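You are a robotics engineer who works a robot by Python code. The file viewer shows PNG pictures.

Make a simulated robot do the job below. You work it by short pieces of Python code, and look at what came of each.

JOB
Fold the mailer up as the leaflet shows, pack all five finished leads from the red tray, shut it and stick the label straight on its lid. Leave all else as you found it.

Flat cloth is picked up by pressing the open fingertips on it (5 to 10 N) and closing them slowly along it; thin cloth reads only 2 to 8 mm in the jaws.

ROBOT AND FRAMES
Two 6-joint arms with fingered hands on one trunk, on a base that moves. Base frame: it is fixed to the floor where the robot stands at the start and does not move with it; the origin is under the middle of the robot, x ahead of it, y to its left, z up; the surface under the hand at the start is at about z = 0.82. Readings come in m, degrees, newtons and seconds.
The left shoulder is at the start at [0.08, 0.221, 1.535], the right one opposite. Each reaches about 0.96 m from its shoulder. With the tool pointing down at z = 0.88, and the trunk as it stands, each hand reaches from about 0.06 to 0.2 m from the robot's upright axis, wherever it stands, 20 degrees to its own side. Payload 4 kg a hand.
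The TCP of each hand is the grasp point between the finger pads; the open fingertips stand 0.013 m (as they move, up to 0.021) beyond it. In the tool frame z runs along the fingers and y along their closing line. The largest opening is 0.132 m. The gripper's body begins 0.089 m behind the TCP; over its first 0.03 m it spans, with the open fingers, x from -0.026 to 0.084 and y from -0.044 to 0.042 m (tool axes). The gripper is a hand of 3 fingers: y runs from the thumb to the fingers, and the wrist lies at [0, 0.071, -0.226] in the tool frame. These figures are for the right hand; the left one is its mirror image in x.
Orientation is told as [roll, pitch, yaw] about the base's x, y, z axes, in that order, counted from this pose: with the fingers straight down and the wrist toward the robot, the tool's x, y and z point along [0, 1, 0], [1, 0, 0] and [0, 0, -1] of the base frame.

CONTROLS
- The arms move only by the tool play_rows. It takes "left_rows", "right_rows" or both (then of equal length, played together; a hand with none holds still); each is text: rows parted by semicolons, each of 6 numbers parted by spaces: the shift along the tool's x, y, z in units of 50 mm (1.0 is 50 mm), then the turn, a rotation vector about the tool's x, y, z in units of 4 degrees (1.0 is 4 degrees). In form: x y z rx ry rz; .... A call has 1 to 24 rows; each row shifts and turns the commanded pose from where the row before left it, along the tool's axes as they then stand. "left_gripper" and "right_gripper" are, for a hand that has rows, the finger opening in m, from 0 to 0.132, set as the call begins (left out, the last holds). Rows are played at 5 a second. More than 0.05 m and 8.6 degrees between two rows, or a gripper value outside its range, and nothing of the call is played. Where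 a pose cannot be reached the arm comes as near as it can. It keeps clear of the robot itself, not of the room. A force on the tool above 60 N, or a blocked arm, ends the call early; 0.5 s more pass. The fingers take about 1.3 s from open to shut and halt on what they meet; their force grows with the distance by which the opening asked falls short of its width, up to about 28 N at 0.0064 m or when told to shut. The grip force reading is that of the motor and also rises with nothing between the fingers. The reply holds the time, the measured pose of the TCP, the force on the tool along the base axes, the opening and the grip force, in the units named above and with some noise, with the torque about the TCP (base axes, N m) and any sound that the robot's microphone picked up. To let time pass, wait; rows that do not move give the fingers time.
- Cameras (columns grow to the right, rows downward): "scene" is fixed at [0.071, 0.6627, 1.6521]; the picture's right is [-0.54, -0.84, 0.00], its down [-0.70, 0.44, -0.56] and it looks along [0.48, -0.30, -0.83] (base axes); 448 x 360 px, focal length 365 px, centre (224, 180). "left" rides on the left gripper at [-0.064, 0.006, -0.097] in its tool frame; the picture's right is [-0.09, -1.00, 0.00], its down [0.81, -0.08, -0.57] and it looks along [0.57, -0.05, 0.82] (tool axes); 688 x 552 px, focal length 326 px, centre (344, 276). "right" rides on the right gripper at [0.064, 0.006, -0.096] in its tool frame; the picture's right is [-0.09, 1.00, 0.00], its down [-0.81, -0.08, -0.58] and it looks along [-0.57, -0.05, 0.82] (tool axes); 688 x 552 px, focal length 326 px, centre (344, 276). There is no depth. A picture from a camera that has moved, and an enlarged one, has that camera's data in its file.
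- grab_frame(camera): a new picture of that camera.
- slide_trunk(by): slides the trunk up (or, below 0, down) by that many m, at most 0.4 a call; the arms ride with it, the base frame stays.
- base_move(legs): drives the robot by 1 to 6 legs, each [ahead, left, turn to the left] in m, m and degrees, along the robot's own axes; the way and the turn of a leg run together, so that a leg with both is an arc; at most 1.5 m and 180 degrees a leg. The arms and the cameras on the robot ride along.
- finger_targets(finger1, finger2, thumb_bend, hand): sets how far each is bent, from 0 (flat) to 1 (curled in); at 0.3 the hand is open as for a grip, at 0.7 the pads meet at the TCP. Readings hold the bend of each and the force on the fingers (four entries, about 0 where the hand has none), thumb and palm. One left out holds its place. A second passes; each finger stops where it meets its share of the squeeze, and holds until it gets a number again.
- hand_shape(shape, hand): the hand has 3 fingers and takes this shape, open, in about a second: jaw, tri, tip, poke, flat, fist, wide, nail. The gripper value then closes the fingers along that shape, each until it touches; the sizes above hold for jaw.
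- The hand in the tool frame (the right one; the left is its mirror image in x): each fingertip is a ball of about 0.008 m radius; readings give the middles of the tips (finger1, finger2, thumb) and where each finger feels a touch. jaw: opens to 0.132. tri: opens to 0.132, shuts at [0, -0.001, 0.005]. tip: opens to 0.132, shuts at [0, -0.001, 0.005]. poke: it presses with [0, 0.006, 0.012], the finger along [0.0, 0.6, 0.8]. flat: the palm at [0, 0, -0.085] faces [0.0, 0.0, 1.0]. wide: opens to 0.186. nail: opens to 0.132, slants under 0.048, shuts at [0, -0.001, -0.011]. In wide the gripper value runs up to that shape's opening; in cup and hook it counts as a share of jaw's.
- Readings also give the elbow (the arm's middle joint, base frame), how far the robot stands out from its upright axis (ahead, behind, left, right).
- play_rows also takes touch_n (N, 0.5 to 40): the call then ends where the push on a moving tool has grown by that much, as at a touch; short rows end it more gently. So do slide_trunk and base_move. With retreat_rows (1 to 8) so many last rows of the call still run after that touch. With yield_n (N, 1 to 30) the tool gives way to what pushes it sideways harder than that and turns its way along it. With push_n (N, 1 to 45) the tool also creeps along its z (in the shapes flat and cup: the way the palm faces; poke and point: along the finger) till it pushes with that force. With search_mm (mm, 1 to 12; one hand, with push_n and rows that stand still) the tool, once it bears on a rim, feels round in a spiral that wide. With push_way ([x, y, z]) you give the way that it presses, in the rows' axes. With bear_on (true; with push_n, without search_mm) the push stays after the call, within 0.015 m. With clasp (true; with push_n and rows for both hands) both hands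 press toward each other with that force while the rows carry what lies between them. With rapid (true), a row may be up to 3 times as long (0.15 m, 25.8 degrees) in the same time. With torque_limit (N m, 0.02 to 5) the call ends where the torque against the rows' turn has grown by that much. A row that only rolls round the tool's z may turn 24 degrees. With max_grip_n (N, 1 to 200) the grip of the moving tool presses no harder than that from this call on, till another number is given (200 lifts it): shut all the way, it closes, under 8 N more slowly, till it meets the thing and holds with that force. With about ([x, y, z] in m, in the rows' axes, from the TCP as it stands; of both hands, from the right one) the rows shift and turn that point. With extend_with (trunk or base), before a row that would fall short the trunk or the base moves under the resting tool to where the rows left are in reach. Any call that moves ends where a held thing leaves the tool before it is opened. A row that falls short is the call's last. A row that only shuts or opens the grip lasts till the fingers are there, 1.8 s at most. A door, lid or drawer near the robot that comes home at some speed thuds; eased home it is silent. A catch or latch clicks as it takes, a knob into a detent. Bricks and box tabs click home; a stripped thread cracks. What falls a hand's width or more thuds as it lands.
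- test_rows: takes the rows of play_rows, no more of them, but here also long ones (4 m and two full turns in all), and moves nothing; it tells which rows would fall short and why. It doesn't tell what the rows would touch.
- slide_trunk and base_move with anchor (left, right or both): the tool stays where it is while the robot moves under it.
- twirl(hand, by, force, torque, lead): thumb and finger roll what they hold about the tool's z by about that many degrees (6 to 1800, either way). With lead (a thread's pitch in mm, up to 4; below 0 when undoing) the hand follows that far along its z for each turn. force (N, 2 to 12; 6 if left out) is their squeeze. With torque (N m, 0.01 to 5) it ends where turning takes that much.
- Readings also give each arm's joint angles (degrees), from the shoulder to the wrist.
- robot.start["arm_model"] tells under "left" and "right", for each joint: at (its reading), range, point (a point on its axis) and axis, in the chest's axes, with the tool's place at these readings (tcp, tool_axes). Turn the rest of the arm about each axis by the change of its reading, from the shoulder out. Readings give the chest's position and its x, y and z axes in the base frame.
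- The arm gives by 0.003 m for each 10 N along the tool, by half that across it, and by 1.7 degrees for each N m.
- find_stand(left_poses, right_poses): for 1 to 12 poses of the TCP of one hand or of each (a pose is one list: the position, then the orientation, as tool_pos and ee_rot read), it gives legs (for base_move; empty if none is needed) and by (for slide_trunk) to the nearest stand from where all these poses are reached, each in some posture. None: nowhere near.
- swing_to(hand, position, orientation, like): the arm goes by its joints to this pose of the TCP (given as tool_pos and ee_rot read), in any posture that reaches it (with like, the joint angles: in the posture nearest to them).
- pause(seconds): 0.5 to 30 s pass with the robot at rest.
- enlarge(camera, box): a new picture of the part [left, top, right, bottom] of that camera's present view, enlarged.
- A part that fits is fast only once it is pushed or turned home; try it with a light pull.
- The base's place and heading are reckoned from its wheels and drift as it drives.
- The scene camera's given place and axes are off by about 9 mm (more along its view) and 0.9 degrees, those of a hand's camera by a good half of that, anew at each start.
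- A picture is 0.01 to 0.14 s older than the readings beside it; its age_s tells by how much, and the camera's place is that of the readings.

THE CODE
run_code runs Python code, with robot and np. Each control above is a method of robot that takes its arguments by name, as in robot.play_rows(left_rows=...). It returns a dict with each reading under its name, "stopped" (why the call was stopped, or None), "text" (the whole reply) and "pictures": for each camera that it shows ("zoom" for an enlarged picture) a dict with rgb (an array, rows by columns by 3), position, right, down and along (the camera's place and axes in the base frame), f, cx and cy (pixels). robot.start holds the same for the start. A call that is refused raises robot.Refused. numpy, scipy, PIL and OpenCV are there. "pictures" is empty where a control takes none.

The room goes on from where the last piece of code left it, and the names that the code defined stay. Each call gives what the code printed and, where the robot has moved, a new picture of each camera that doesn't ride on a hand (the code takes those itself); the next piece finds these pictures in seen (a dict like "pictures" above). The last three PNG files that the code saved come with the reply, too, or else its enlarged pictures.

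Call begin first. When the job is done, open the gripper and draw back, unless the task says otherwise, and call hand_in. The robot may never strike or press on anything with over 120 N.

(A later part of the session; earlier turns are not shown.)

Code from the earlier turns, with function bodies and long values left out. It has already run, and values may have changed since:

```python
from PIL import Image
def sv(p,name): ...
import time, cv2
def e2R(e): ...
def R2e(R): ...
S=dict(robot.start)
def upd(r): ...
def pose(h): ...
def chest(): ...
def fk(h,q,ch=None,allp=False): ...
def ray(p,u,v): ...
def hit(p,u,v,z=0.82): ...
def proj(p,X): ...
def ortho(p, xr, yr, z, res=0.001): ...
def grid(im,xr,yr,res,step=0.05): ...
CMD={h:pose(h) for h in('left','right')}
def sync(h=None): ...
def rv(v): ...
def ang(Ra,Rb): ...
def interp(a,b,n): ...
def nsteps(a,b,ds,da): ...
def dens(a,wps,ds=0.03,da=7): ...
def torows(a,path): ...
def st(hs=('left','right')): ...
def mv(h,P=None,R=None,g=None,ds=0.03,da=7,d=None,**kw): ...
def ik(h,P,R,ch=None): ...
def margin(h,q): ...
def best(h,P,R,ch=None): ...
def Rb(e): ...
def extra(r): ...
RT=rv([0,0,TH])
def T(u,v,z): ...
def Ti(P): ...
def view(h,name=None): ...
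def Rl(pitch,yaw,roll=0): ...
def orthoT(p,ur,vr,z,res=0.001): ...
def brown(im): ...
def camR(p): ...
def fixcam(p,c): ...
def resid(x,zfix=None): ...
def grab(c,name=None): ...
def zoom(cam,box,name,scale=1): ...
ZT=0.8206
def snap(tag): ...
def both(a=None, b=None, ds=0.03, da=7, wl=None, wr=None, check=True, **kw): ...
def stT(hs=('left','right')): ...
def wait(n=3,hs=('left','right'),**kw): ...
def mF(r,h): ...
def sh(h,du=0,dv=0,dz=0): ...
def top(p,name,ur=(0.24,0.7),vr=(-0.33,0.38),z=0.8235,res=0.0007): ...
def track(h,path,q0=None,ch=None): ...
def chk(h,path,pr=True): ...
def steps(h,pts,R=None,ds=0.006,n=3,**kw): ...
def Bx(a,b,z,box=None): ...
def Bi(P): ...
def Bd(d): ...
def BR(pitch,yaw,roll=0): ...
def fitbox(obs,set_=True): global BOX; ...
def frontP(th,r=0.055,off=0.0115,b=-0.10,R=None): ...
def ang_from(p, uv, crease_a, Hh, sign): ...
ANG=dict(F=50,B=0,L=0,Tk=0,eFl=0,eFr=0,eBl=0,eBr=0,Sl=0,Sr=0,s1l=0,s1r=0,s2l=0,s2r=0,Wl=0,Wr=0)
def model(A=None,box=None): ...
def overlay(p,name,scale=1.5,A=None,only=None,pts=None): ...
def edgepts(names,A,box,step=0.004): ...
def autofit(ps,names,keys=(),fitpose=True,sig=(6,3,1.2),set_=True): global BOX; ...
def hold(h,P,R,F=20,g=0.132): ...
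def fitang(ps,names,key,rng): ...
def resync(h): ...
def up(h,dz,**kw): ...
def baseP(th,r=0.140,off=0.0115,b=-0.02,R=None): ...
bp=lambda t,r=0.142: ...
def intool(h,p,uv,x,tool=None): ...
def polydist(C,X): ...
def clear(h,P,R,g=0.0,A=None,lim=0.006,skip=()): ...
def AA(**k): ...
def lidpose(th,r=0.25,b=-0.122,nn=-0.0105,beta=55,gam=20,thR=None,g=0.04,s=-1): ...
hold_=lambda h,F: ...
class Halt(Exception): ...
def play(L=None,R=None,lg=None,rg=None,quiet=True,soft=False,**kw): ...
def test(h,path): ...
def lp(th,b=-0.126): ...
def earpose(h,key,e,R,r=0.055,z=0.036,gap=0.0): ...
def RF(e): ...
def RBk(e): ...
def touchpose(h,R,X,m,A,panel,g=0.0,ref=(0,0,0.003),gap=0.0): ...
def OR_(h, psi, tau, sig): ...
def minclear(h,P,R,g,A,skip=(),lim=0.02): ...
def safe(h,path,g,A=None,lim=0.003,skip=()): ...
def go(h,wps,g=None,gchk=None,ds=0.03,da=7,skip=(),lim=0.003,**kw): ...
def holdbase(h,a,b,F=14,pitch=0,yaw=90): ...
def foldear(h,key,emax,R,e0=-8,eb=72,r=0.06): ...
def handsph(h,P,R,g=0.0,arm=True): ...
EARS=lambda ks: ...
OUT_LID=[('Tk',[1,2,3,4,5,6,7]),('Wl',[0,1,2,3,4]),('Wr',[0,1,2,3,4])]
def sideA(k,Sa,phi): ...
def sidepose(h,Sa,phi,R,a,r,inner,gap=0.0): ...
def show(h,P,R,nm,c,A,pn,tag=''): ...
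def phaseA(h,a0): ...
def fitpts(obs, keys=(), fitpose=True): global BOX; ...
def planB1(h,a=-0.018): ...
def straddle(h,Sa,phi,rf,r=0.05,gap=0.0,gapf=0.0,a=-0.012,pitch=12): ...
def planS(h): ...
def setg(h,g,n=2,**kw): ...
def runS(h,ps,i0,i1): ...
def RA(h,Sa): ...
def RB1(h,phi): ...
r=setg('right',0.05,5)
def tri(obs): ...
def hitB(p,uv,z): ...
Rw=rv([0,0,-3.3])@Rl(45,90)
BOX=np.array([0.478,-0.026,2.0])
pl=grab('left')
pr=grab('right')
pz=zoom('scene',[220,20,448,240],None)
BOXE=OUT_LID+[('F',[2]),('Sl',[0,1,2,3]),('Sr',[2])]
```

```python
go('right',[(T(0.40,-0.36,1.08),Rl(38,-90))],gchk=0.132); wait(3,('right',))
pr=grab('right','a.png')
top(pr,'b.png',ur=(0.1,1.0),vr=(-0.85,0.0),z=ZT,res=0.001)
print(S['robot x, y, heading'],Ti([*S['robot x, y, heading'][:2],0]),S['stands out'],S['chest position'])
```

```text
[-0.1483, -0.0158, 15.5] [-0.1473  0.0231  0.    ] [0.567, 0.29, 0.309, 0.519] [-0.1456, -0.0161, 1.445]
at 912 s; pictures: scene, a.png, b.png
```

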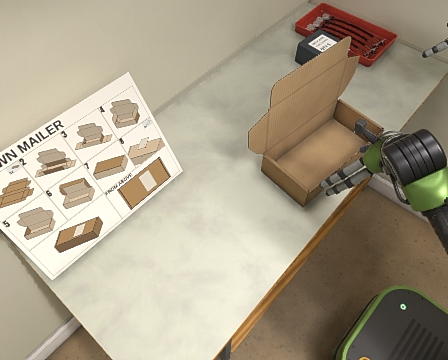

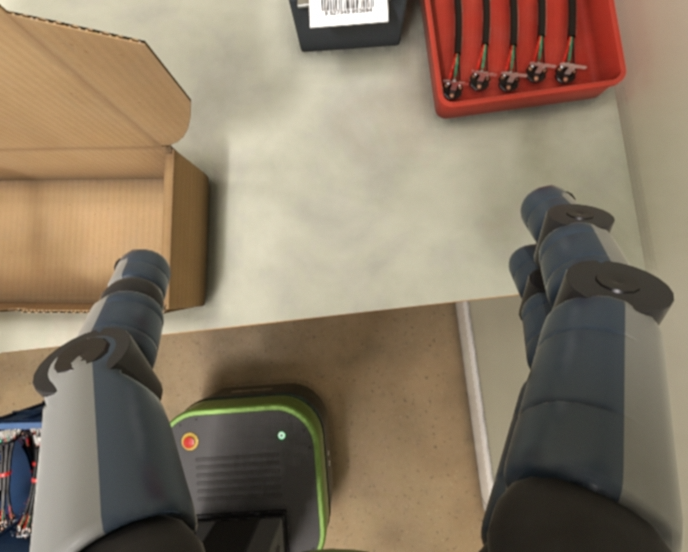

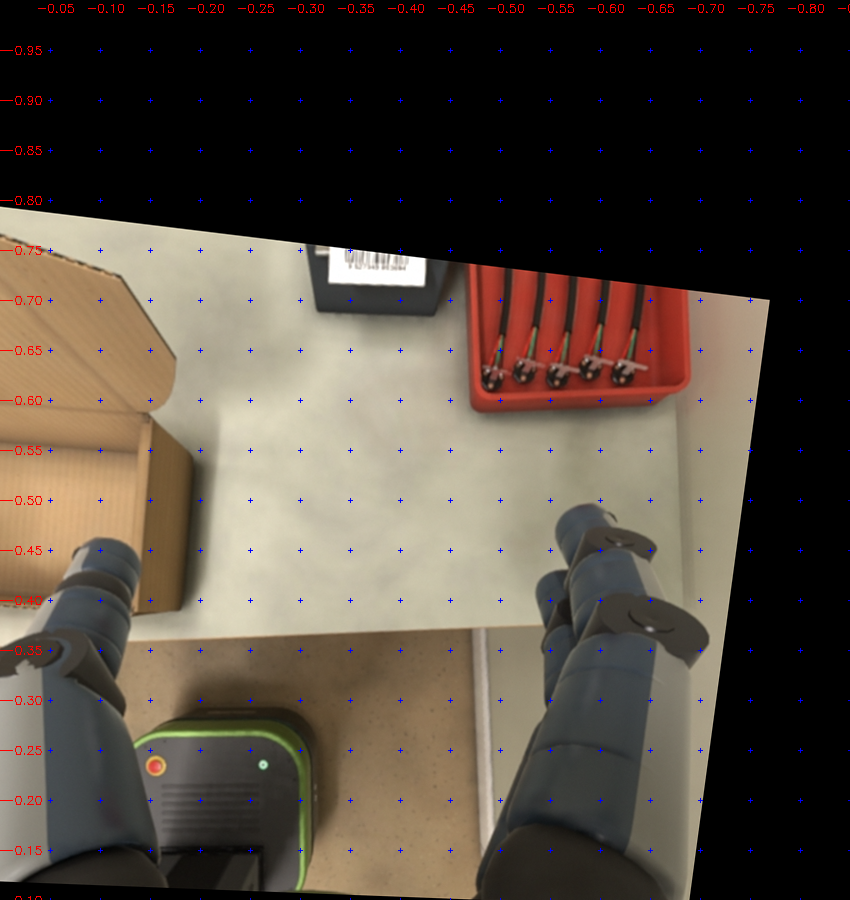

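```python
go('left',[(T(0.33,0.25,1.02),Rl(30,90)),(T(0.30,0.46,1.10),Rl(35,90))],gchk=0.132)
go('right',[(T(0.40,-0.33,1.06),Rl(50,-60)),(T(0.40,-0.31,1.05),Rl(55,0)),(T(0.40,-0.29,1.06),Rl(45,60)),(T(0.40,-0.29,1.12),Rl(35,100))],gchk=0.132); stT(); print(S['stands out'],S['right_elbow'])
r=upd(robot.base_move(legs=[[0,-0.225,0],[0.17,0,0]])); extra(r); resync('left'); resync('right'); stT()
print(S['robot x, y, heading'],Ti([*S['robot x, y, heading'][:2],0]),S['stands out'],S['chest position'])
pr=grab('right','a.png'); pl=grab('left','b.png')
```

```text
Traceback (most recent call last):
  File "code92", line 2, in <module>
    go('left',[(T(0.33,0.25,1.02),Rl(30,90)),(T(0.30,0.46,1.10),Rl(35,90))],gchk=0.132)
    ~~^^^^^^^^^^^^^^^^^^^^^^^^^^^^^^^^^^^^^^^^^^^^^^^^^^^^^^^^^^^^^^^^^^^^^^^^^^^^^^^^^
  File "code57", line 6, in go
    path=dens(CMD[h],wps,ds,da); safe(h,path,gchk if gchk is not None else (g if g is not None else S[h+'_finger_gap']),skip=skip,lim=lim)
                                 ~~~~^^^^^^^^^^^^^^^^^^^^^^^^^^^^^^^^^^^^^^^^^^^^^^^^^^^^^^^^^^^^^^^^^^^^^^^^^^^^^^^^^^^^^^^^^^^^^^^^^^^^^
  File "code57", line 4, in safe
    if m<2 or bad: raise Halt('unsafe %s margin %.1f %s'%(h,m,bad[:5]))
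                   ^^^^^^^^^^^^^^^^^^^^^^^^^^^^^^^^^^^^^^^^^^^^^^^^^^^^
Halt: unsafe left margin -10.2 []
at 912 s; pictures: none, as the robot has not moved
```

```python
wl=[(T(0.35,0.25,1.02),Rl(40,95)),(T(0.36,0.46,1.10),rv([0,0,25])@Rl(55,90))]
wr=[(T(0.40,-0.33,1.06),Rl(55,-60)),(T(0.40,-0.31,1.05),Rl(62,0)),(T(0.40,-0.29,1.06),Rl(52,60)),(T(0.40,-0.29,1.12),Rl(40,105))]
chk('left',dens(CMD['left'],wl)); chk('right',dens(CMD['right'],wr))
go('left',wl,gchk=0.132)
go('right',wr,gchk=0.132); stT(); print(S['stands out'],Ti(S['right_elbow']))
r=upd(robot.base_move(legs=[[0,-0.225,0],[0.17,0,0]])); extra(r); resync('left'); resync('right'); stT()
print(S['robot x, y, heading'],Ti([*S['robot x, y, heading'][:2],0]),S['stands out'],S['chest position'])
pr=grab('right','a.png'); pl=grab('left','b.png')
```

```text
left min margin 16.3 end q [ 40.  -5.   0. 129.  53. -84.  67.]
right min margin 4.6 end q [   5.   -0.    0.  134.  -35.  -82. -107.]
  left T [0.3598 0.4614 1.0975] F [-0.2  0.8  0.8] gap 0.1314 gf 0.1 q [41, -6, 0, 129, 53, -84, 66]
  right T [ 0.4004 -0.2877  1.12  ] F [ 0.1  0.1 -0.6] gap 0.1318 gf 0.0 q [5, -1, 0, 135, -36, -82, -106]
[0.574, 0.29, 0.519, 0.402] [-0.0303 -0.1992  1.0701]
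  left T [0.5258 0.2441 1.0983] F [-0.1  0.1  0.5] gap 0.1314 gf 0.0 q [41, -5, 0, 129, 54, -84, 66]
  right T [ 0.5707 -0.5063  1.1209] F [ 0.7  0.8 -0.6] gap 0.1318 gf 0.0 q [5, -1, 0, 135, -36, -82, -106]
[0.0717, -0.1888, 15.8] [ 0.0204 -0.2009  0.    ] [0.574, 0.29, 0.52, 0.402] [0.0745, -0.1852, 1.4467]
at 927 s; pictures: scene, a.png, b.png
```

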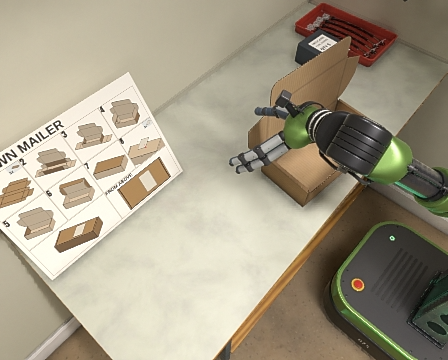

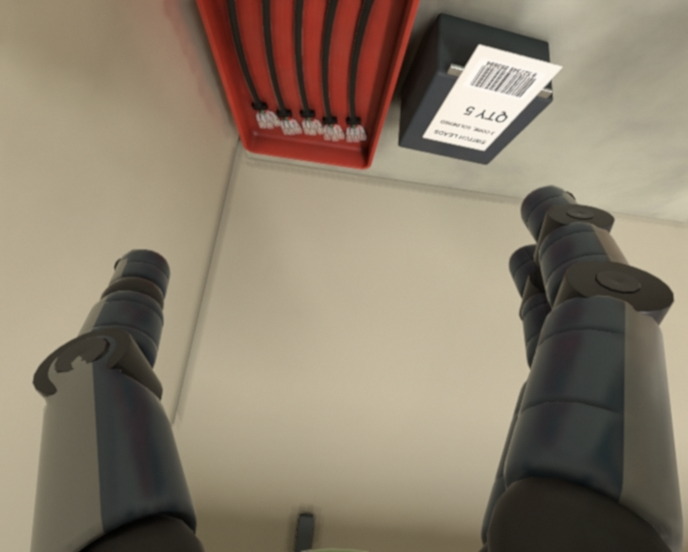

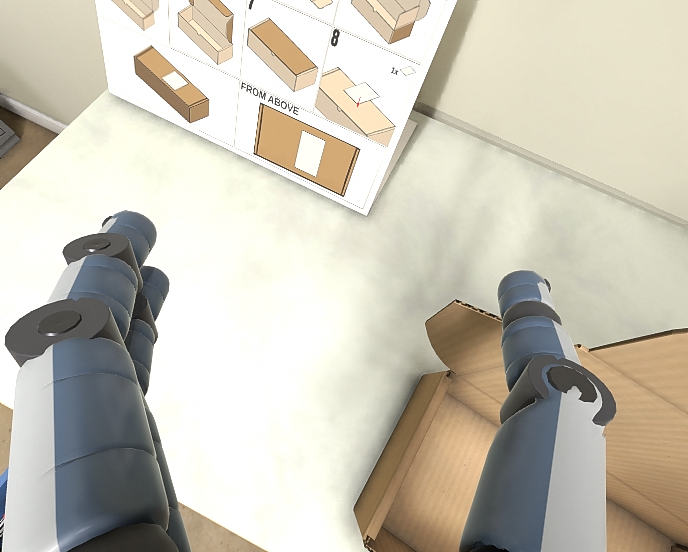

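```python
pleaf=zoom('left',[220,10,430,210],'c.png',1.5)
go('left',[(T(0.47,0.36,1.16),rv([0,0,35])@Rl(62,90))],gchk=0.132)
r=upd(robot.slide_trunk(by=-0.11)); extra(r); resync('left'); resync('right'); stT()
for P,R in((T(0.66,-0.55,0.97),Rl(0,100)),(T(0.70,-0.55,0.92),Rl(0,92)),(T(0.75,-0.61,0.835),Rl(0,92)),(T(0.75,-0.49,0.835),Rl(0,92)),(Bx(0,0,0.11),BR(0,180)),(Bx(0,0,0.02),BR(0,180))): print(best('right',P,R))
```

```text
left T [0.4701 0.3598 1.0487] F [-0.3  1.4 -0.1] gap 0.1314 gf 0.1 q [58, 1, 0, 130, 60, -88, 64]
  right T [ 0.5711 -0.5071  1.0109] F [ 0.9  1.  -0.3] gap 0.1318 gf 0.1 q [4, -1, 0, 135, -36, -82, -106]
(array([   7.2499,   33.5137,    0.    ,   88.4464,  -39.6061, -104.6582, -122.8316]), np.float64(10.341823216760986))
(array([   6.6174,   38.4501,    0.    ,   70.8336,  -40.2919,  -99.9375, -108.406 ]), np.float64(15.062509148381935))
(array([ 11.3848,  52.896 ,   0.    ,  29.6263, -40.2414, -76.3263, -94.8574]), np.float64(27.62631565979254))
(array([  0.8623,  48.4496,   0.    ,  38.2346, -40.0674, -86.2631, -89.4706]), np.float64(28.73687598700083))
(array([ -51.6138,   23.9185,    0.    ,   97.3706,  -32.988 ,  -96.0325, -133.4873]), np.float64(18.967499087489998))
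(array([ -51.6049,   19.5547,    0.    ,   88.2517,  -32.9375,  -84.7008, -126.1691]), np.float64(30.29915500897468))
at 932 s; pictures: scene, c.png
```

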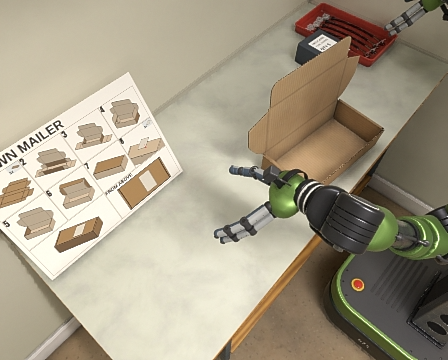

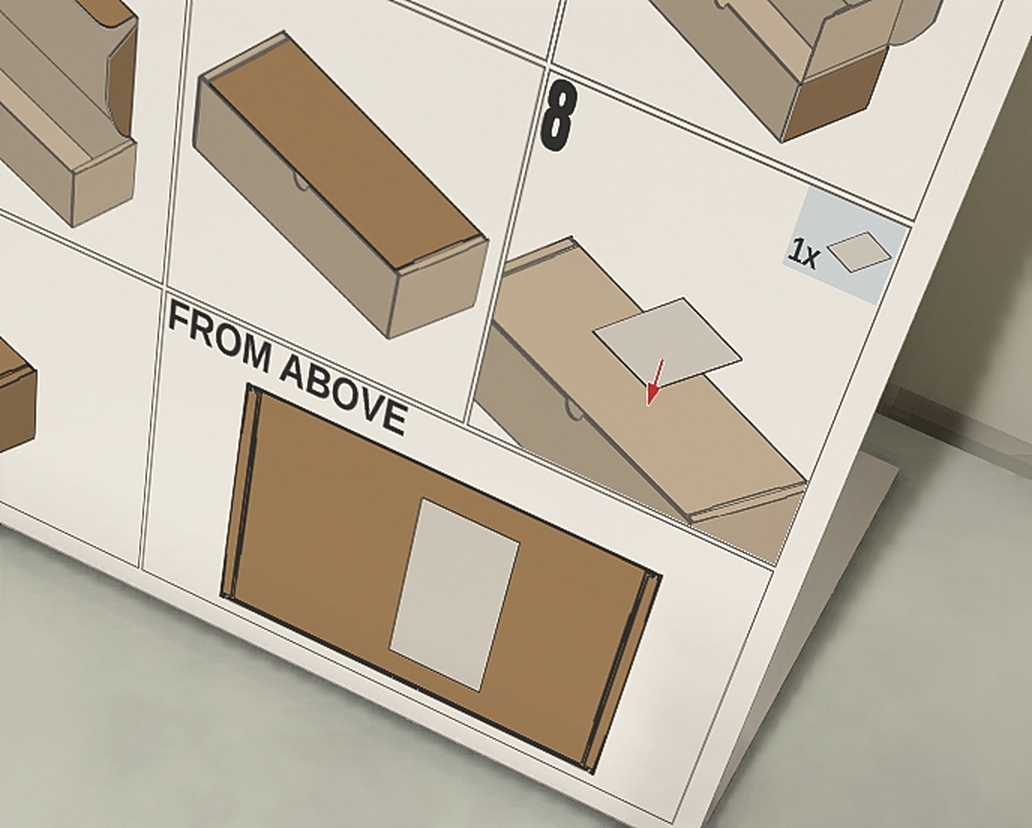

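```python
Hm=cv2.getPerspectiveTransform(np.float32([[248,384],[661,576],[594,772],[221,595]]),np.float32([[.078,.159],[.078,-.159],[-.078,-.159],[-.078,.159]]))
lab=cv2.perspectiveTransform(np.float32([[[423,497],[520,543],[480,692],[389,648]]]),Hm)[0]; print(lab,lab.mean(0))
mv('right',T(0.63,-0.55,0.985),Rl(8,98)); wait(3,('right',)); v1=grab('right','a.png'); stT(['right'])
mv('right',T(0.70,-0.53,0.94),Rl(0,92)); wait(3,('right',)); v2=grab('right','b.png')
ur=(0.58,0.95);vr=(-0.70,-0.40)
Image.fromarray(np.hstack([grid(orthoT(p,ur,vr,ZT+0.008,0.0005),ur,vr,0.0005,0.05) for p in(v1,v2)])).save('c.png')
```

```text
[[ 0.0579  0.0181]
 [ 0.0574 -0.0576]
 [-0.0585 -0.0577]
 [-0.0578  0.019 ]] [-0.0003 -0.0196]
  right T [ 0.6293 -0.5494  0.9845] F [-0.2  0.1 -0.3] gap 0.1318 gf 0.1 q [8, 26, 0, 104, -39, -106, -122]
at 936 s; pictures: scene, a.png, b.png, c.png
```

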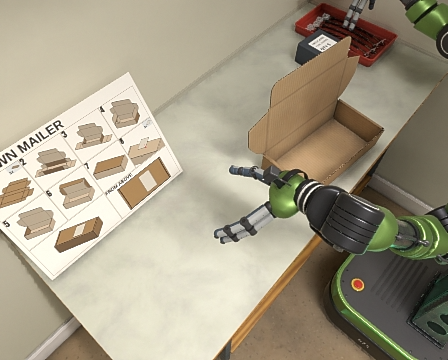

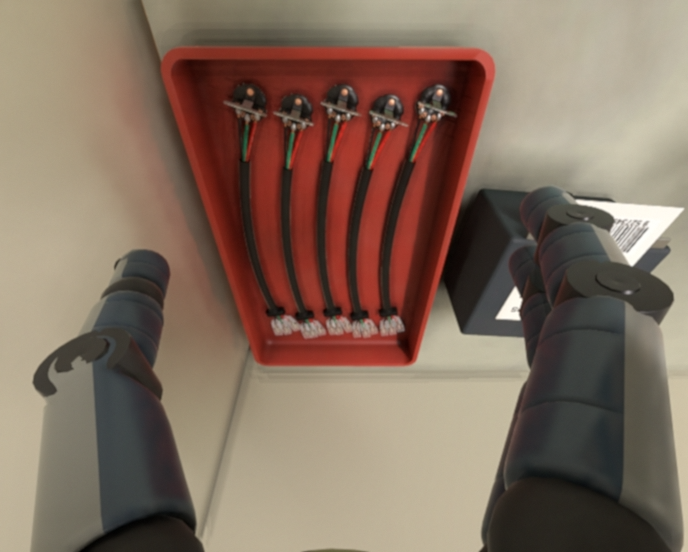

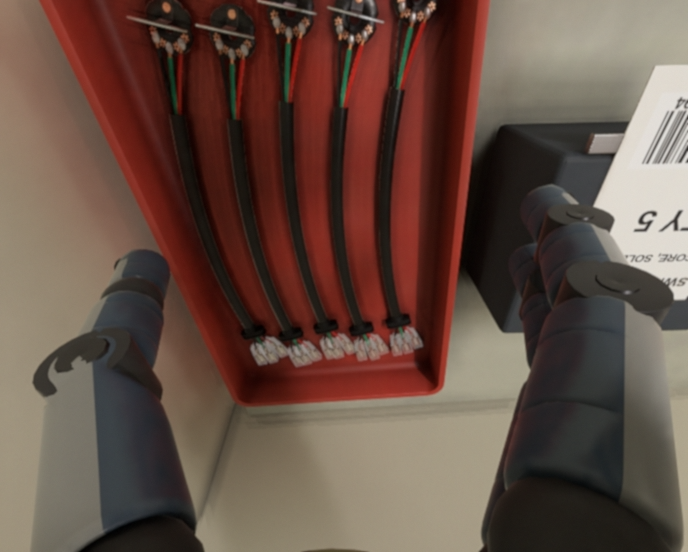

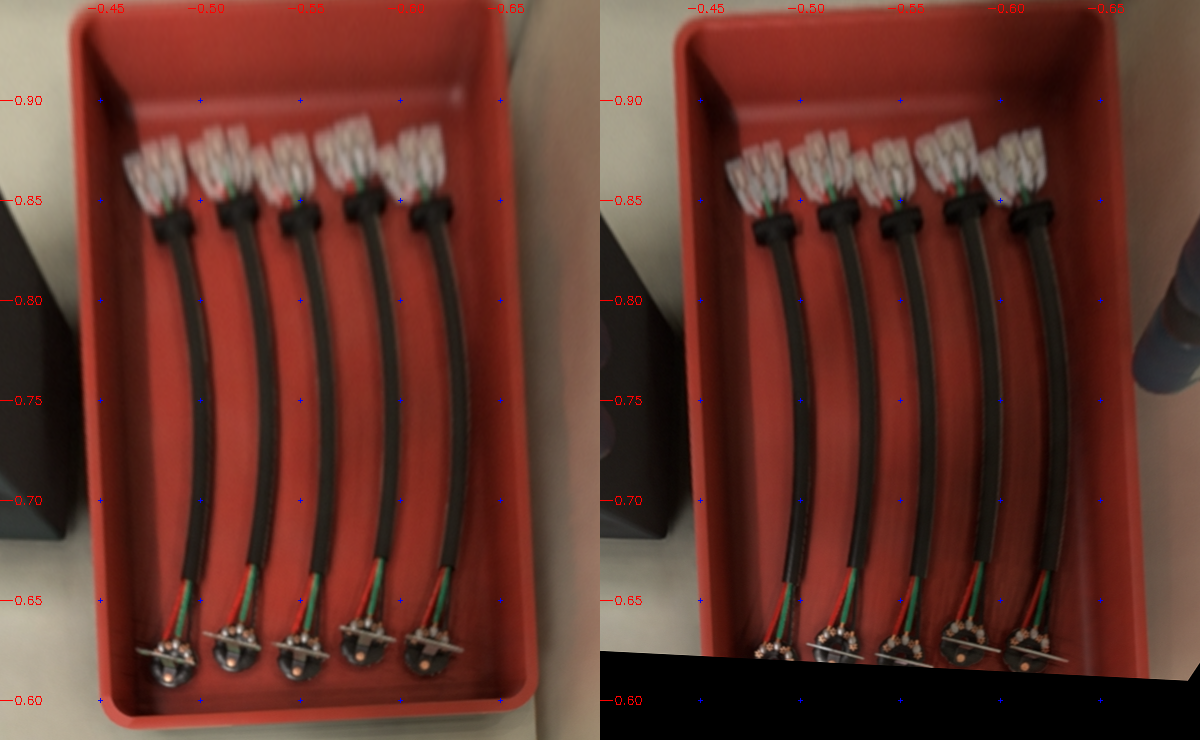

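```python
def tT(a,b,pa=None,pb=None): X=Ti(tri([(pa or v1,a),(pb or v2,b)])); X[2]-=ZT; return X.round(4)
print('sheath ends',tT((245,162),(178,115)),tT((288,170),(234,120)),tT((330,162),(288,102)),tT((368,170),(340,108)),tT((409,162),(395,89)))
print('grommets',tT((276,313),(253,331)),tT((333,312),(327,326)),tT((388,312),(398,321)))
print('rim far corners',tT((258,363),(239,402)),tT((413,363),(440,391)))
print('label corner',tT((684,209),(657,66)) ,'disp corner',tT((481,190),(501,125)))
zoom('right',[130,0,440,140],'a.png',1.4); zoom('right',[230,290,440,380],'b.png',1.4);
```

```text
sheath ends [ 0.665  -0.6217  0.0119] [ 0.6688 -0.589   0.0144] [ 0.6614 -0.5569  0.0132] [ 0.6656 -0.5276  0.0148] [ 0.6579 -0.497   0.0141]
grommets [ 0.8292 -0.611   0.0207] [ 0.8325 -0.5491  0.0141] [ 0.827  -0.4888  0.0167]
rim far corners [ 0.9088 -0.6382  0.033 ] [ 0.8946 -0.451   0.0371]
label corner [ 0.6332 -0.4251  0.1272] disp corner [ 0.6802 -0.4326  0.0097]
at 936 s; pictures: a.png, b.png
```

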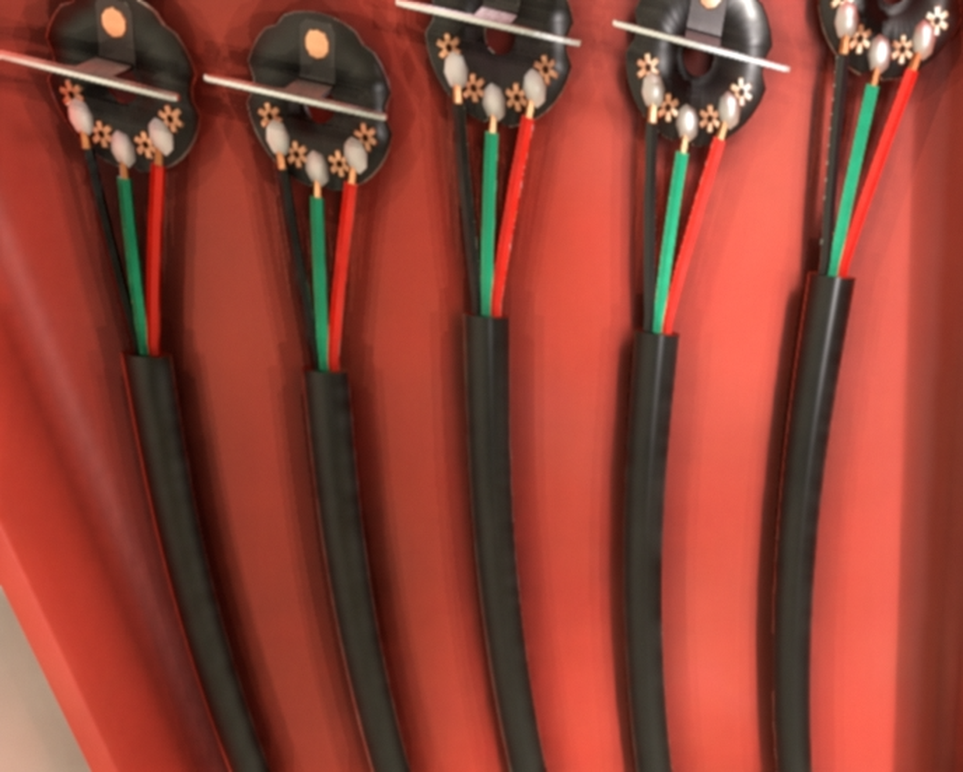

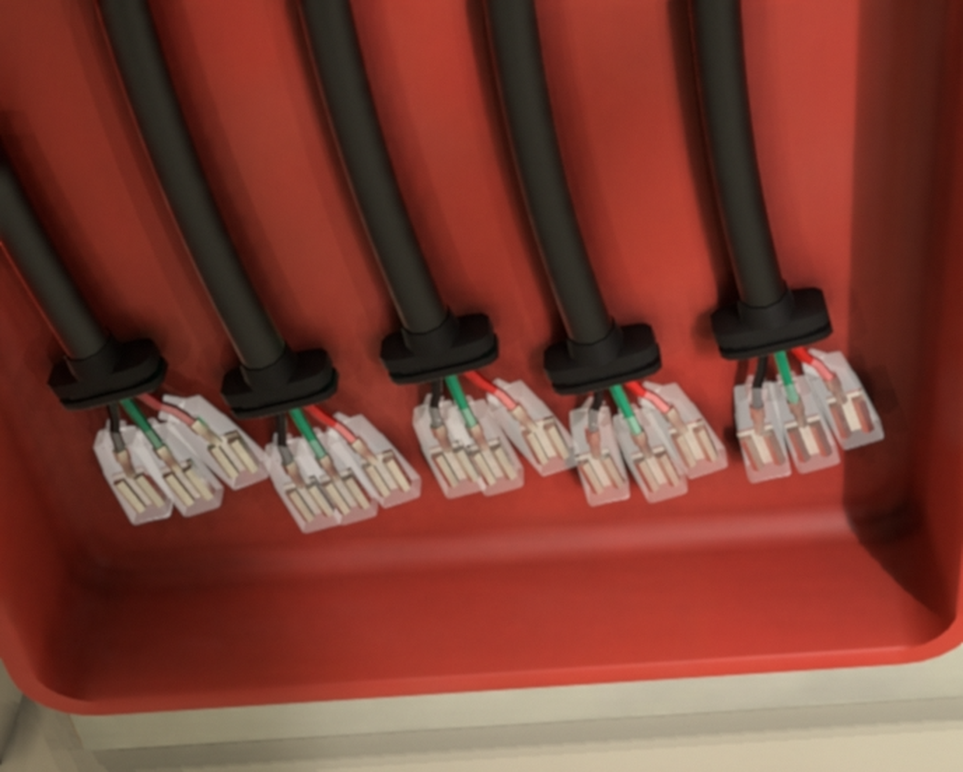

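```python
wait(4,('right',),rg=0.014)
wps=[(T(0.60,-0.53,0.945),Rl(0,110)),(T(0.47,-0.42,0.945),Rl(0,140)),(T(0.45,-0.30,0.945),Rl(0,172)),(Bx(-0.015,-0.17,0.125),BR(0,180))]
print(np.array(track('right',dens(CMD['right'],wps))).round()[:,[0,1,3,4,5,6]].T)
test('right',dens(CMD['right'],wps))
```

```text
[[   5.    5.    6.    6.    5.    3.    1.   -2.   -4.   -7.  -11.  -14.  -17.  -21.  -24.  -28.  -32.  -36.  -39.]
 [  34.   30.   26.   22.   18.   14.   11.    7.    4.    1.   -0.   -1.   -1.   -1.   -1.    1.    2.    4.    6.]
 [  82.   90.   97.  103.  109.  115.  120.  124.  129.  133.  134.  134.  135.  135.  134.  133.  131.  129.  126.]
 [ -41.  -40.  -38.  -37.  -35.  -34.  -33.  -32.  -30.  -29.  -28.  -26.  -24.  -22.  -21.  -23.  -24.  -26.  -27.]
 [-103. -103. -103. -103. -103. -103. -103. -103. -103. -102. -101. -101. -100.  -99.  -98.  -99.  -99. -100. -100.]
 [-115. -121. -126. -131. -134. -137. -140. -143. -145. -146. -148. -150. -152. -154. -157. -154. -152. -150. -148.]]
every row is in reach
right fingertips at the last pose, as now bent (base frame): [[0.47, -0.089, 0.94], [0.465, -0.065, 0.94], [0.498, -0.072, 0.941]]
at 939 s; pictures: scene
```

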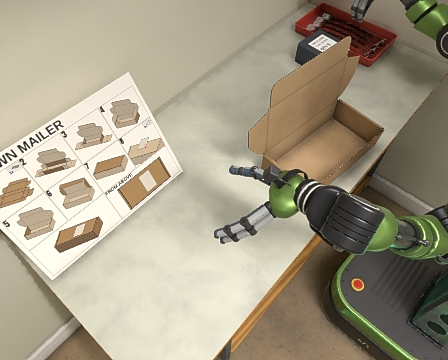

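```python
go('right',wps,gchk=0.02); wait(3,('right',)); pr=grab('right'); 
BOXS=BOX.copy()
autofit([pr],[('F',[2]),('Sl',[2]),('Sr',[2]),('base',[0,1,2,3]),('Wl',[0,1,2,3,4])],sig=(4,2,1)); overlay(pr,'a.png',1.5,only=('S','F','B','W','base'))
```

```text
fit [ 0.478  -0.0242 -3.9554] {} 5.43
at 945 s; pictures: scene, a.png
```

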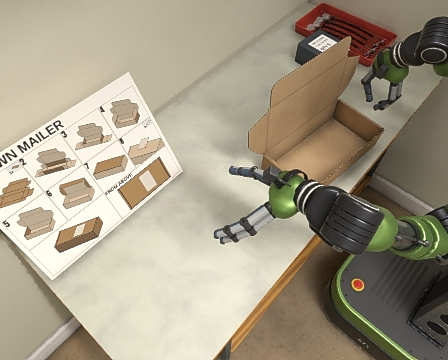

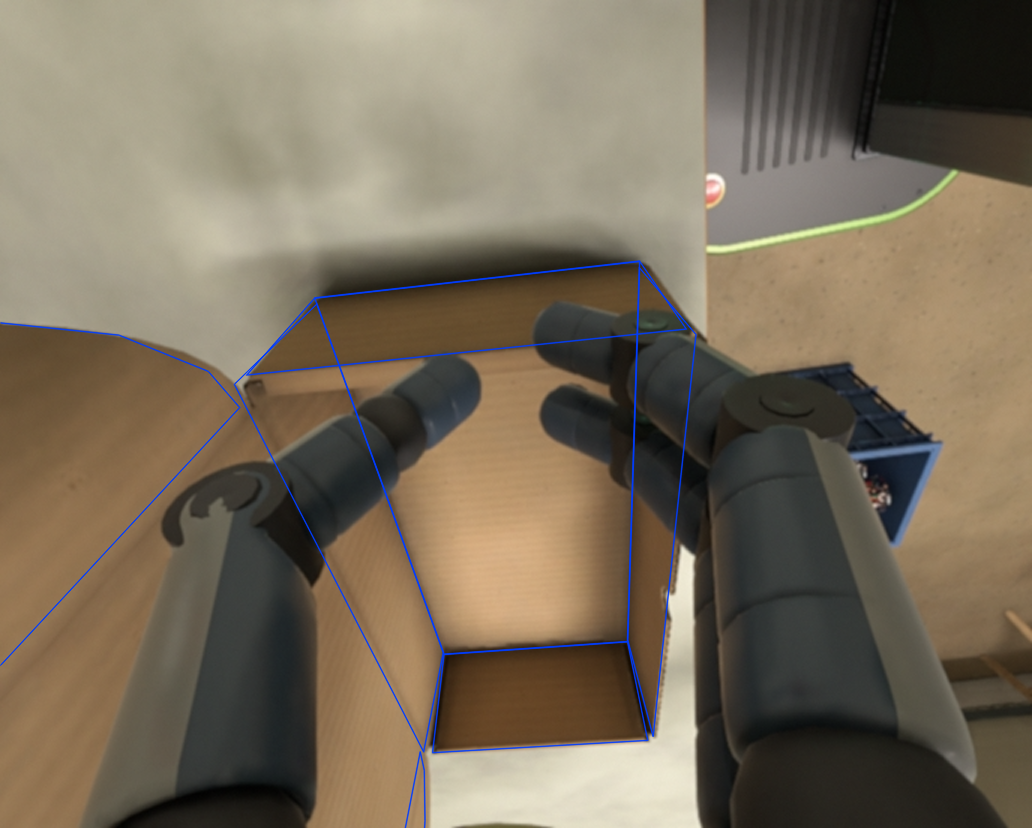

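```python
BOX[1]=-0.0233
BACK=[(T(0.45,-0.30,0.945),Rl(0,172)),(T(0.47,-0.42,0.945),Rl(0,140)),(T(0.60,-0.53,0.945),Rl(0,110))]
go('right',BACK+[(T(0.665,-0.56,0.925),Rl(0,92))],gchk=0.02); wait(3,('right',))
def cables(p,name='a.png',us=(0.70,0.72,0.735,0.75,0.77)):
    ur=(0.58,0.93);vr=(-0.70,-0.42);res=0.0004
    im=orthoT(p,ur,vr,ZT+0.011,res); out={}
    for u in us:
        r_=int(round((ur[1]-u)/res)); row=im[r_-3:r_+4].astype(float).mean(0); m=(row[:,0]-row[:,1]<16)&(row.sum(1)<190)&(row.sum(1)>5)&(row[:,2]<row[:,0]+2)
        d=np.diff(np.r_[0,m,0]); a,b=np.where(d==1)[0],np.where(d==-1)[0]
        out[u]=[(round(vr[1]-(x+y-1)/2*res,4),round((y-x)*res,4)) for x,y in zip(a,b) if 0.005<(y-x)*res<0.013]
        print(u,[tuple(map(float,o)) for o in out[u]])
    Image.fromarray(grid(im,ur,vr,res,0.02)).save(name); return out
pr=grab('right'); cb=cables(pr)
```

```text
0.7 [(-0.5626, 0.0064), (-0.5936, 0.0068), (-0.627, 0.008)]
0.72 [(-0.5328, 0.006), (-0.5634, 0.0064), (-0.5998, 0.0096), (-0.6108, 0.01), (-0.628, 0.0076)]
0.735 [(-0.4776, 0.0052), (-0.5378, 0.0128), (-0.5636, 0.0068), (-0.586, 0.0076)]
0.75 [(-0.563, 0.0064), (-0.5942, 0.0056)]
0.77 [(-0.4422, 0.0096), (-0.5094, 0.0128), (-0.5322, 0.0064), (-0.5614, 0.0064), (-0.5936, 0.0068), (-0.626, 0.01)]
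at 950 s; pictures: scene, a.png
```

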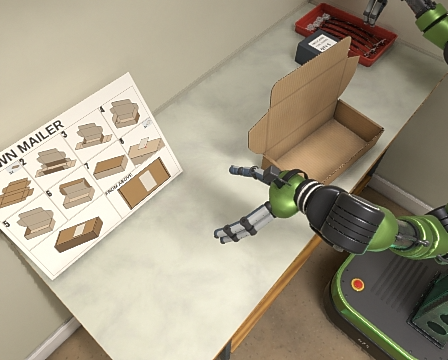

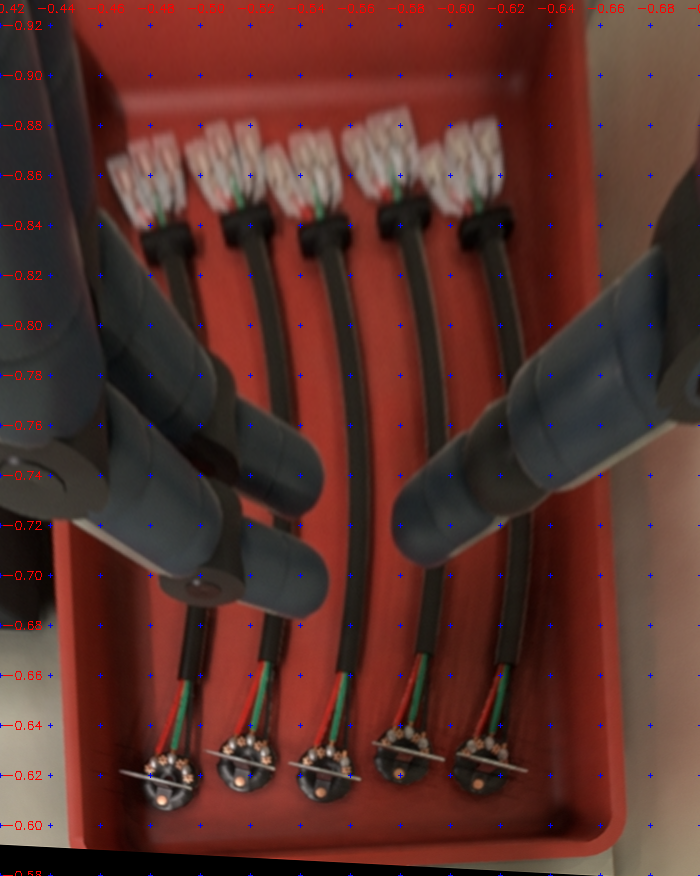

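```python
def pick(u,v,yaw,g=0.015,roll=0,zf=None):
    R=Rl(0,yaw,roll)
    mv('right',T(u,v,ZT+0.06),R,g=g); mv('right',T(u,v,ZT+0.034),ds=0.008); wait(2,('right',))
    P=Ti(pose('right')[0]); print('at',P,S['right_finger_gap'])
    if zf is None:
        r=mv('right',T(u,v,ZT+0.014),ds=0.0015,touch_n=2.0); P=Ti(pose('right')[0]); print('touch z',P[2]-ZT,r.get('right_touch'),S['right_finger forces'])
        mv('right',d=[0,0,0.0012])
    else: mv('right',T(u,v,ZT+zf),ds=0.002,touch_n=3.0)
    grab('right','b.png')
    r=setg('right',0.0,5,max_grip_n=14); print('grip',S['right_finger_gap'],S['right_gripper_force'],S['right_finger forces'],mF(r,'right'))
    r=mv('right',d=[0,0,0.03],ds=0.005); r=wait(3,('right',)); print('lifted',S['right_finger_gap'],S['right_finger forces'],mF(r,'right'))
pick(0.7435,-0.5635,91.5)
pr=grab('right','a.png'); zoom('scene',[290,0,400,80],'c.png',2);
```

```text
at [ 0.7435 -0.5634  0.8543] 0.0146
  STOPPED stopped in row 14 (right hand): the force on the tool changed by as much as was asked; the commanded pose now lies on the row's line, as far along as the tool got False
touch z 0.01770000000000005 [None, None, [0.0001, -0.0182, 0.0156]] [0.1, 0.0, 0.1, 0.1, 0.5, 0.0]
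grip 0.0 4.6 [2.2, 2.5, 0.0, 0.1, 4.7, 0.0] [ 0.13 -0.01  1.01]
lifted 0.0 [0.0, 0.0, 0.0, 0.0, 0.0, 0.1] [-0.21 -0.18  0.01]
at 962 s; pictures: scene, b.png, a.png, c.png
```

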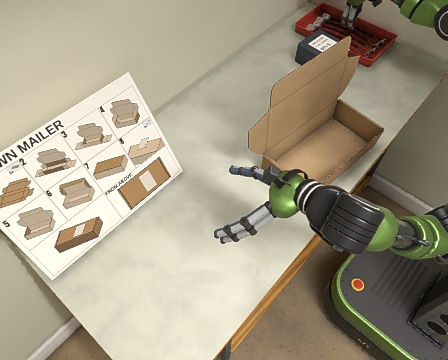

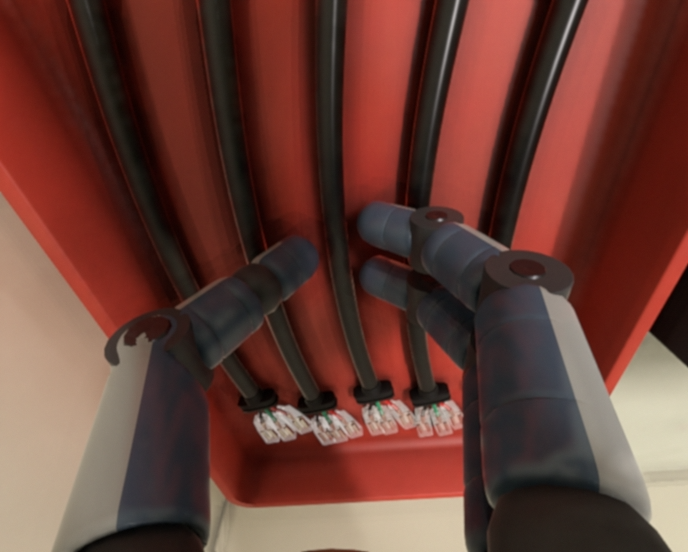

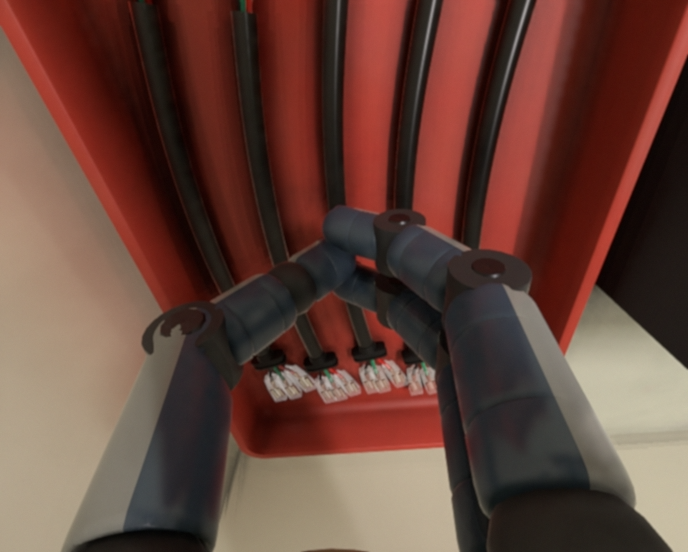

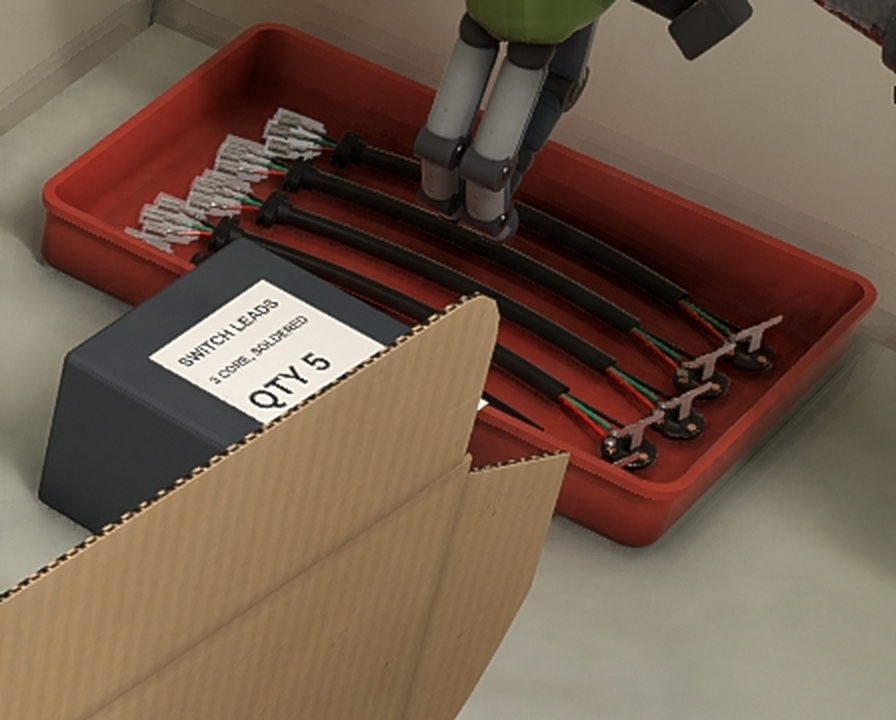

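```python
mv('right',d=[0,0,0.045],g=0.03); wait(3,('right',))
upd(robot.hand_shape(shape='nail',hand='right')); r=setg('right',0.016,8); print(S['right_fingertips'],S['right_finger_gap'])
def pickn(u,v,yaw,g=0.016,roll=0):
    R=Rl(0,yaw,roll)
    mv('right',T(u,v,ZT+0.05),R,g=g); mv('right',T(u,v,ZT+0.016),ds=0.008); wait(2,('right',))
    P=Ti(pose('right')[0]); print('at',P,S['right_finger_gap'])
    r=mv('right',T(u,v,ZT-0.005),ds=0.0015,touch_n=2.5); P=Ti(pose('right')[0]); print('touch z',round(P[2]-ZT,4),r.get('right_touch'),S['right_finger forces'])
    r=wait(4,('right',),push_n=3); print('press z',round(Ti(pose('right')[0])[2]-ZT,4),r.get('right_touch'),S['right_finger forces'])
    grab('right','b.png')
    r=setg('right',0.0,8,max_grip_n=7,push_n=3); print('grip',S['right_finger_gap'],S['right_gripper_force'],S['right_finger forces'],r.get('right_touch'),S['right_fingertips']); sync('right')
    r=mv('right',d=[0,0,0.032],ds=0.006); r=wait(3,('right',)); print('lifted',S['right_finger_gap'],S['right_finger forces'],mF(r,'right'),r.get('right_touch'))
pickn(0.7435,-0.5635,91.5)
pr=grab('right','a.png'); zoom('scene',[290,0,400,80],'c.png',2);
```

```text
[[0.012, 0.016, -0.0094], [-0.0116, 0.0165, -0.0107], [-0.0003, -0.0167, -0.0119]] 0.0153
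at [ 0.74   -0.5637  0.836 ] 0.0153
  STOPPED stopped in row 10 (right hand): the force on the tool changed by as much as was asked; the commanded pose now lies on the row's line, as far along as the tool got False
touch z 0.0046 None [0.2, 0.3, 0.0, 0.0, 0.0, 0.0]
press z 0.0042 [[0.0111, 0.0312, -0.0074], [-0.0112, 0.0299, -0.0075], None] [1.3, 2.5, 0.0, 0.0, 0.0, 0.1]
grip 0.0003 6.4 [3.8, 3.8, 0.0, 0.1, 5.0, 0.0] [[0.0161, 0.0027, -0.0025], [-0.0159, 0.0022, -0.0027], [-0.002, -0.0053, -0.0056]] [[0.0115, 0.0085, -0.0113], [-0.0121, 0.0086, -0.0104], [-0.0003, -0.0086, -0.0117]]
lifted 0.0 [0.0, 0.0, 0.0, 0.0, 0.1, 0.0] [ 0.24 -0.03  0.15] None
at 983 s; pictures: scene, b.png, a.png, c.png
```

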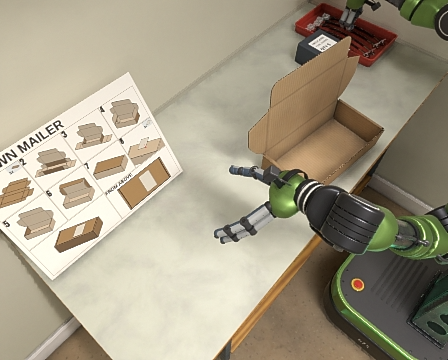

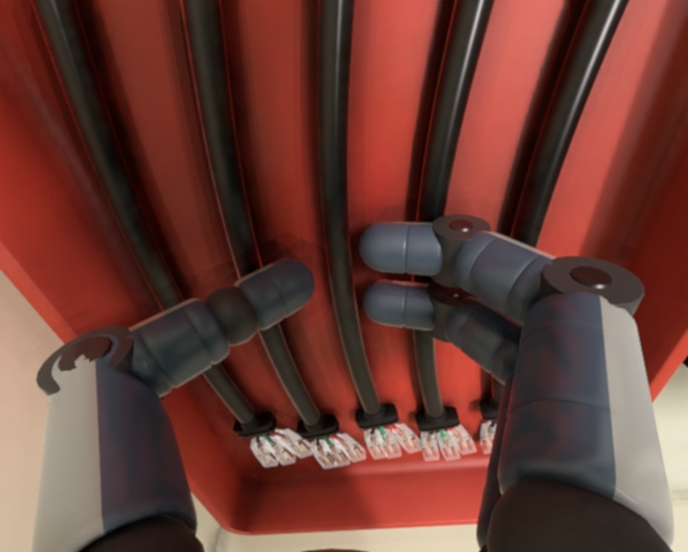

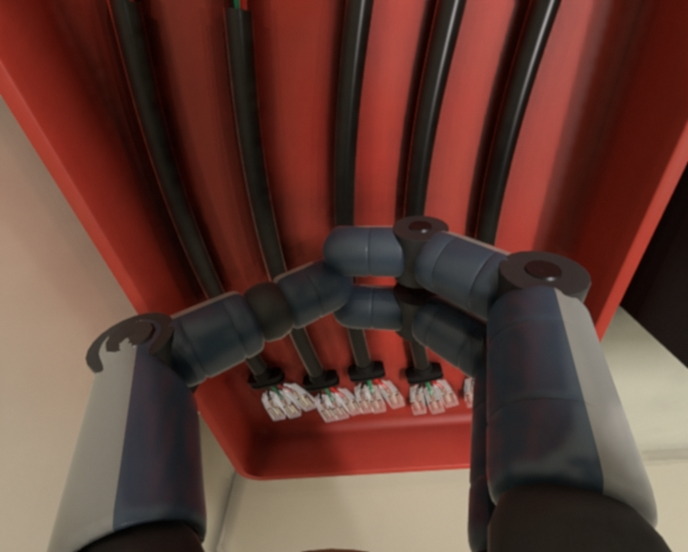

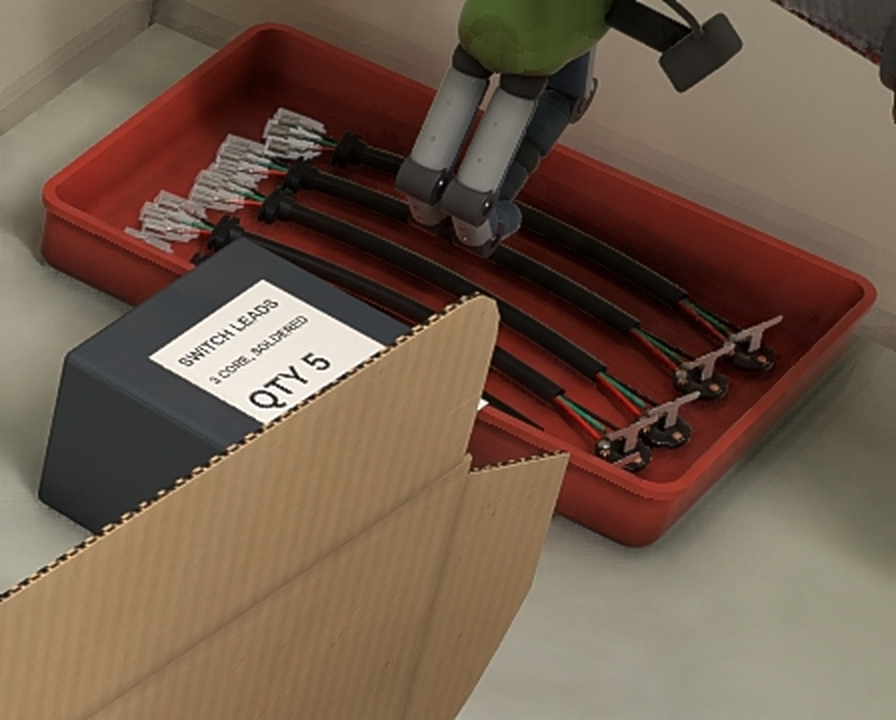

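```python
mv('right',T(0.665,-0.56,0.925),Rl(0,92),g=0.04); wait(3,('right',))
ims=[]
for s in('tip','tri','jaw'):
    upd(robot.hand_shape(shape=s,hand='right')); r=setg('right',0.016,9,max_grip_n=200); print(s,S['right_fingertips'],S['right_bend'])
    p=zoom('right',[130,170,590,400],None); ims.append(np.asarray(p['rgb']).astype(np.uint8)[100:450])
Image.fromarray(np.vstack(ims)).save('b.png')
pr=grab('right'); cb=cables(pr)
```

```text
tip [[0.0121, 0.016, 0.0048], [-0.0112, 0.0157, 0.0061], [-0.0005, -0.0169, 0.0036]] [0.65, 0.65, 0.66]
tri [[0.0119, 0.0168, 0.0049], [-0.0122, 0.0159, 0.0041], [-0.0004, -0.0172, 0.0047]] [0.65, 0.65, 0.65]
jaw [[0.0121, 0.0159, 0.0046], [-0.0121, 0.0165, 0.0055], [-0.0001, -0.017, 0.0048]] [0.66, 0.65, 0.65]
0.7 [(-0.5584, 0.0068), (-0.5934, 0.0064), (-0.6274, 0.008)]
0.72 [(-0.5608, 0.0068), (-0.599, 0.0072), (-0.617, 0.008), (-0.6288, 0.0068)]
0.735 [(-0.4768, 0.006), (-0.5616, 0.006), (-0.5892, 0.0052)]
0.75 [(-0.5624, 0.0068), (-0.5954, 0.0072)]
0.77 [(-0.4408, 0.0068), (-0.4902, 0.0128), (-0.507, 0.0128), (-0.532, 0.0068), (-0.5622, 0.0064), (-0.5944, 0.0068), (-0.6298, 0.012)]
at 1001 s; pictures: scene, b.png, a.png
```

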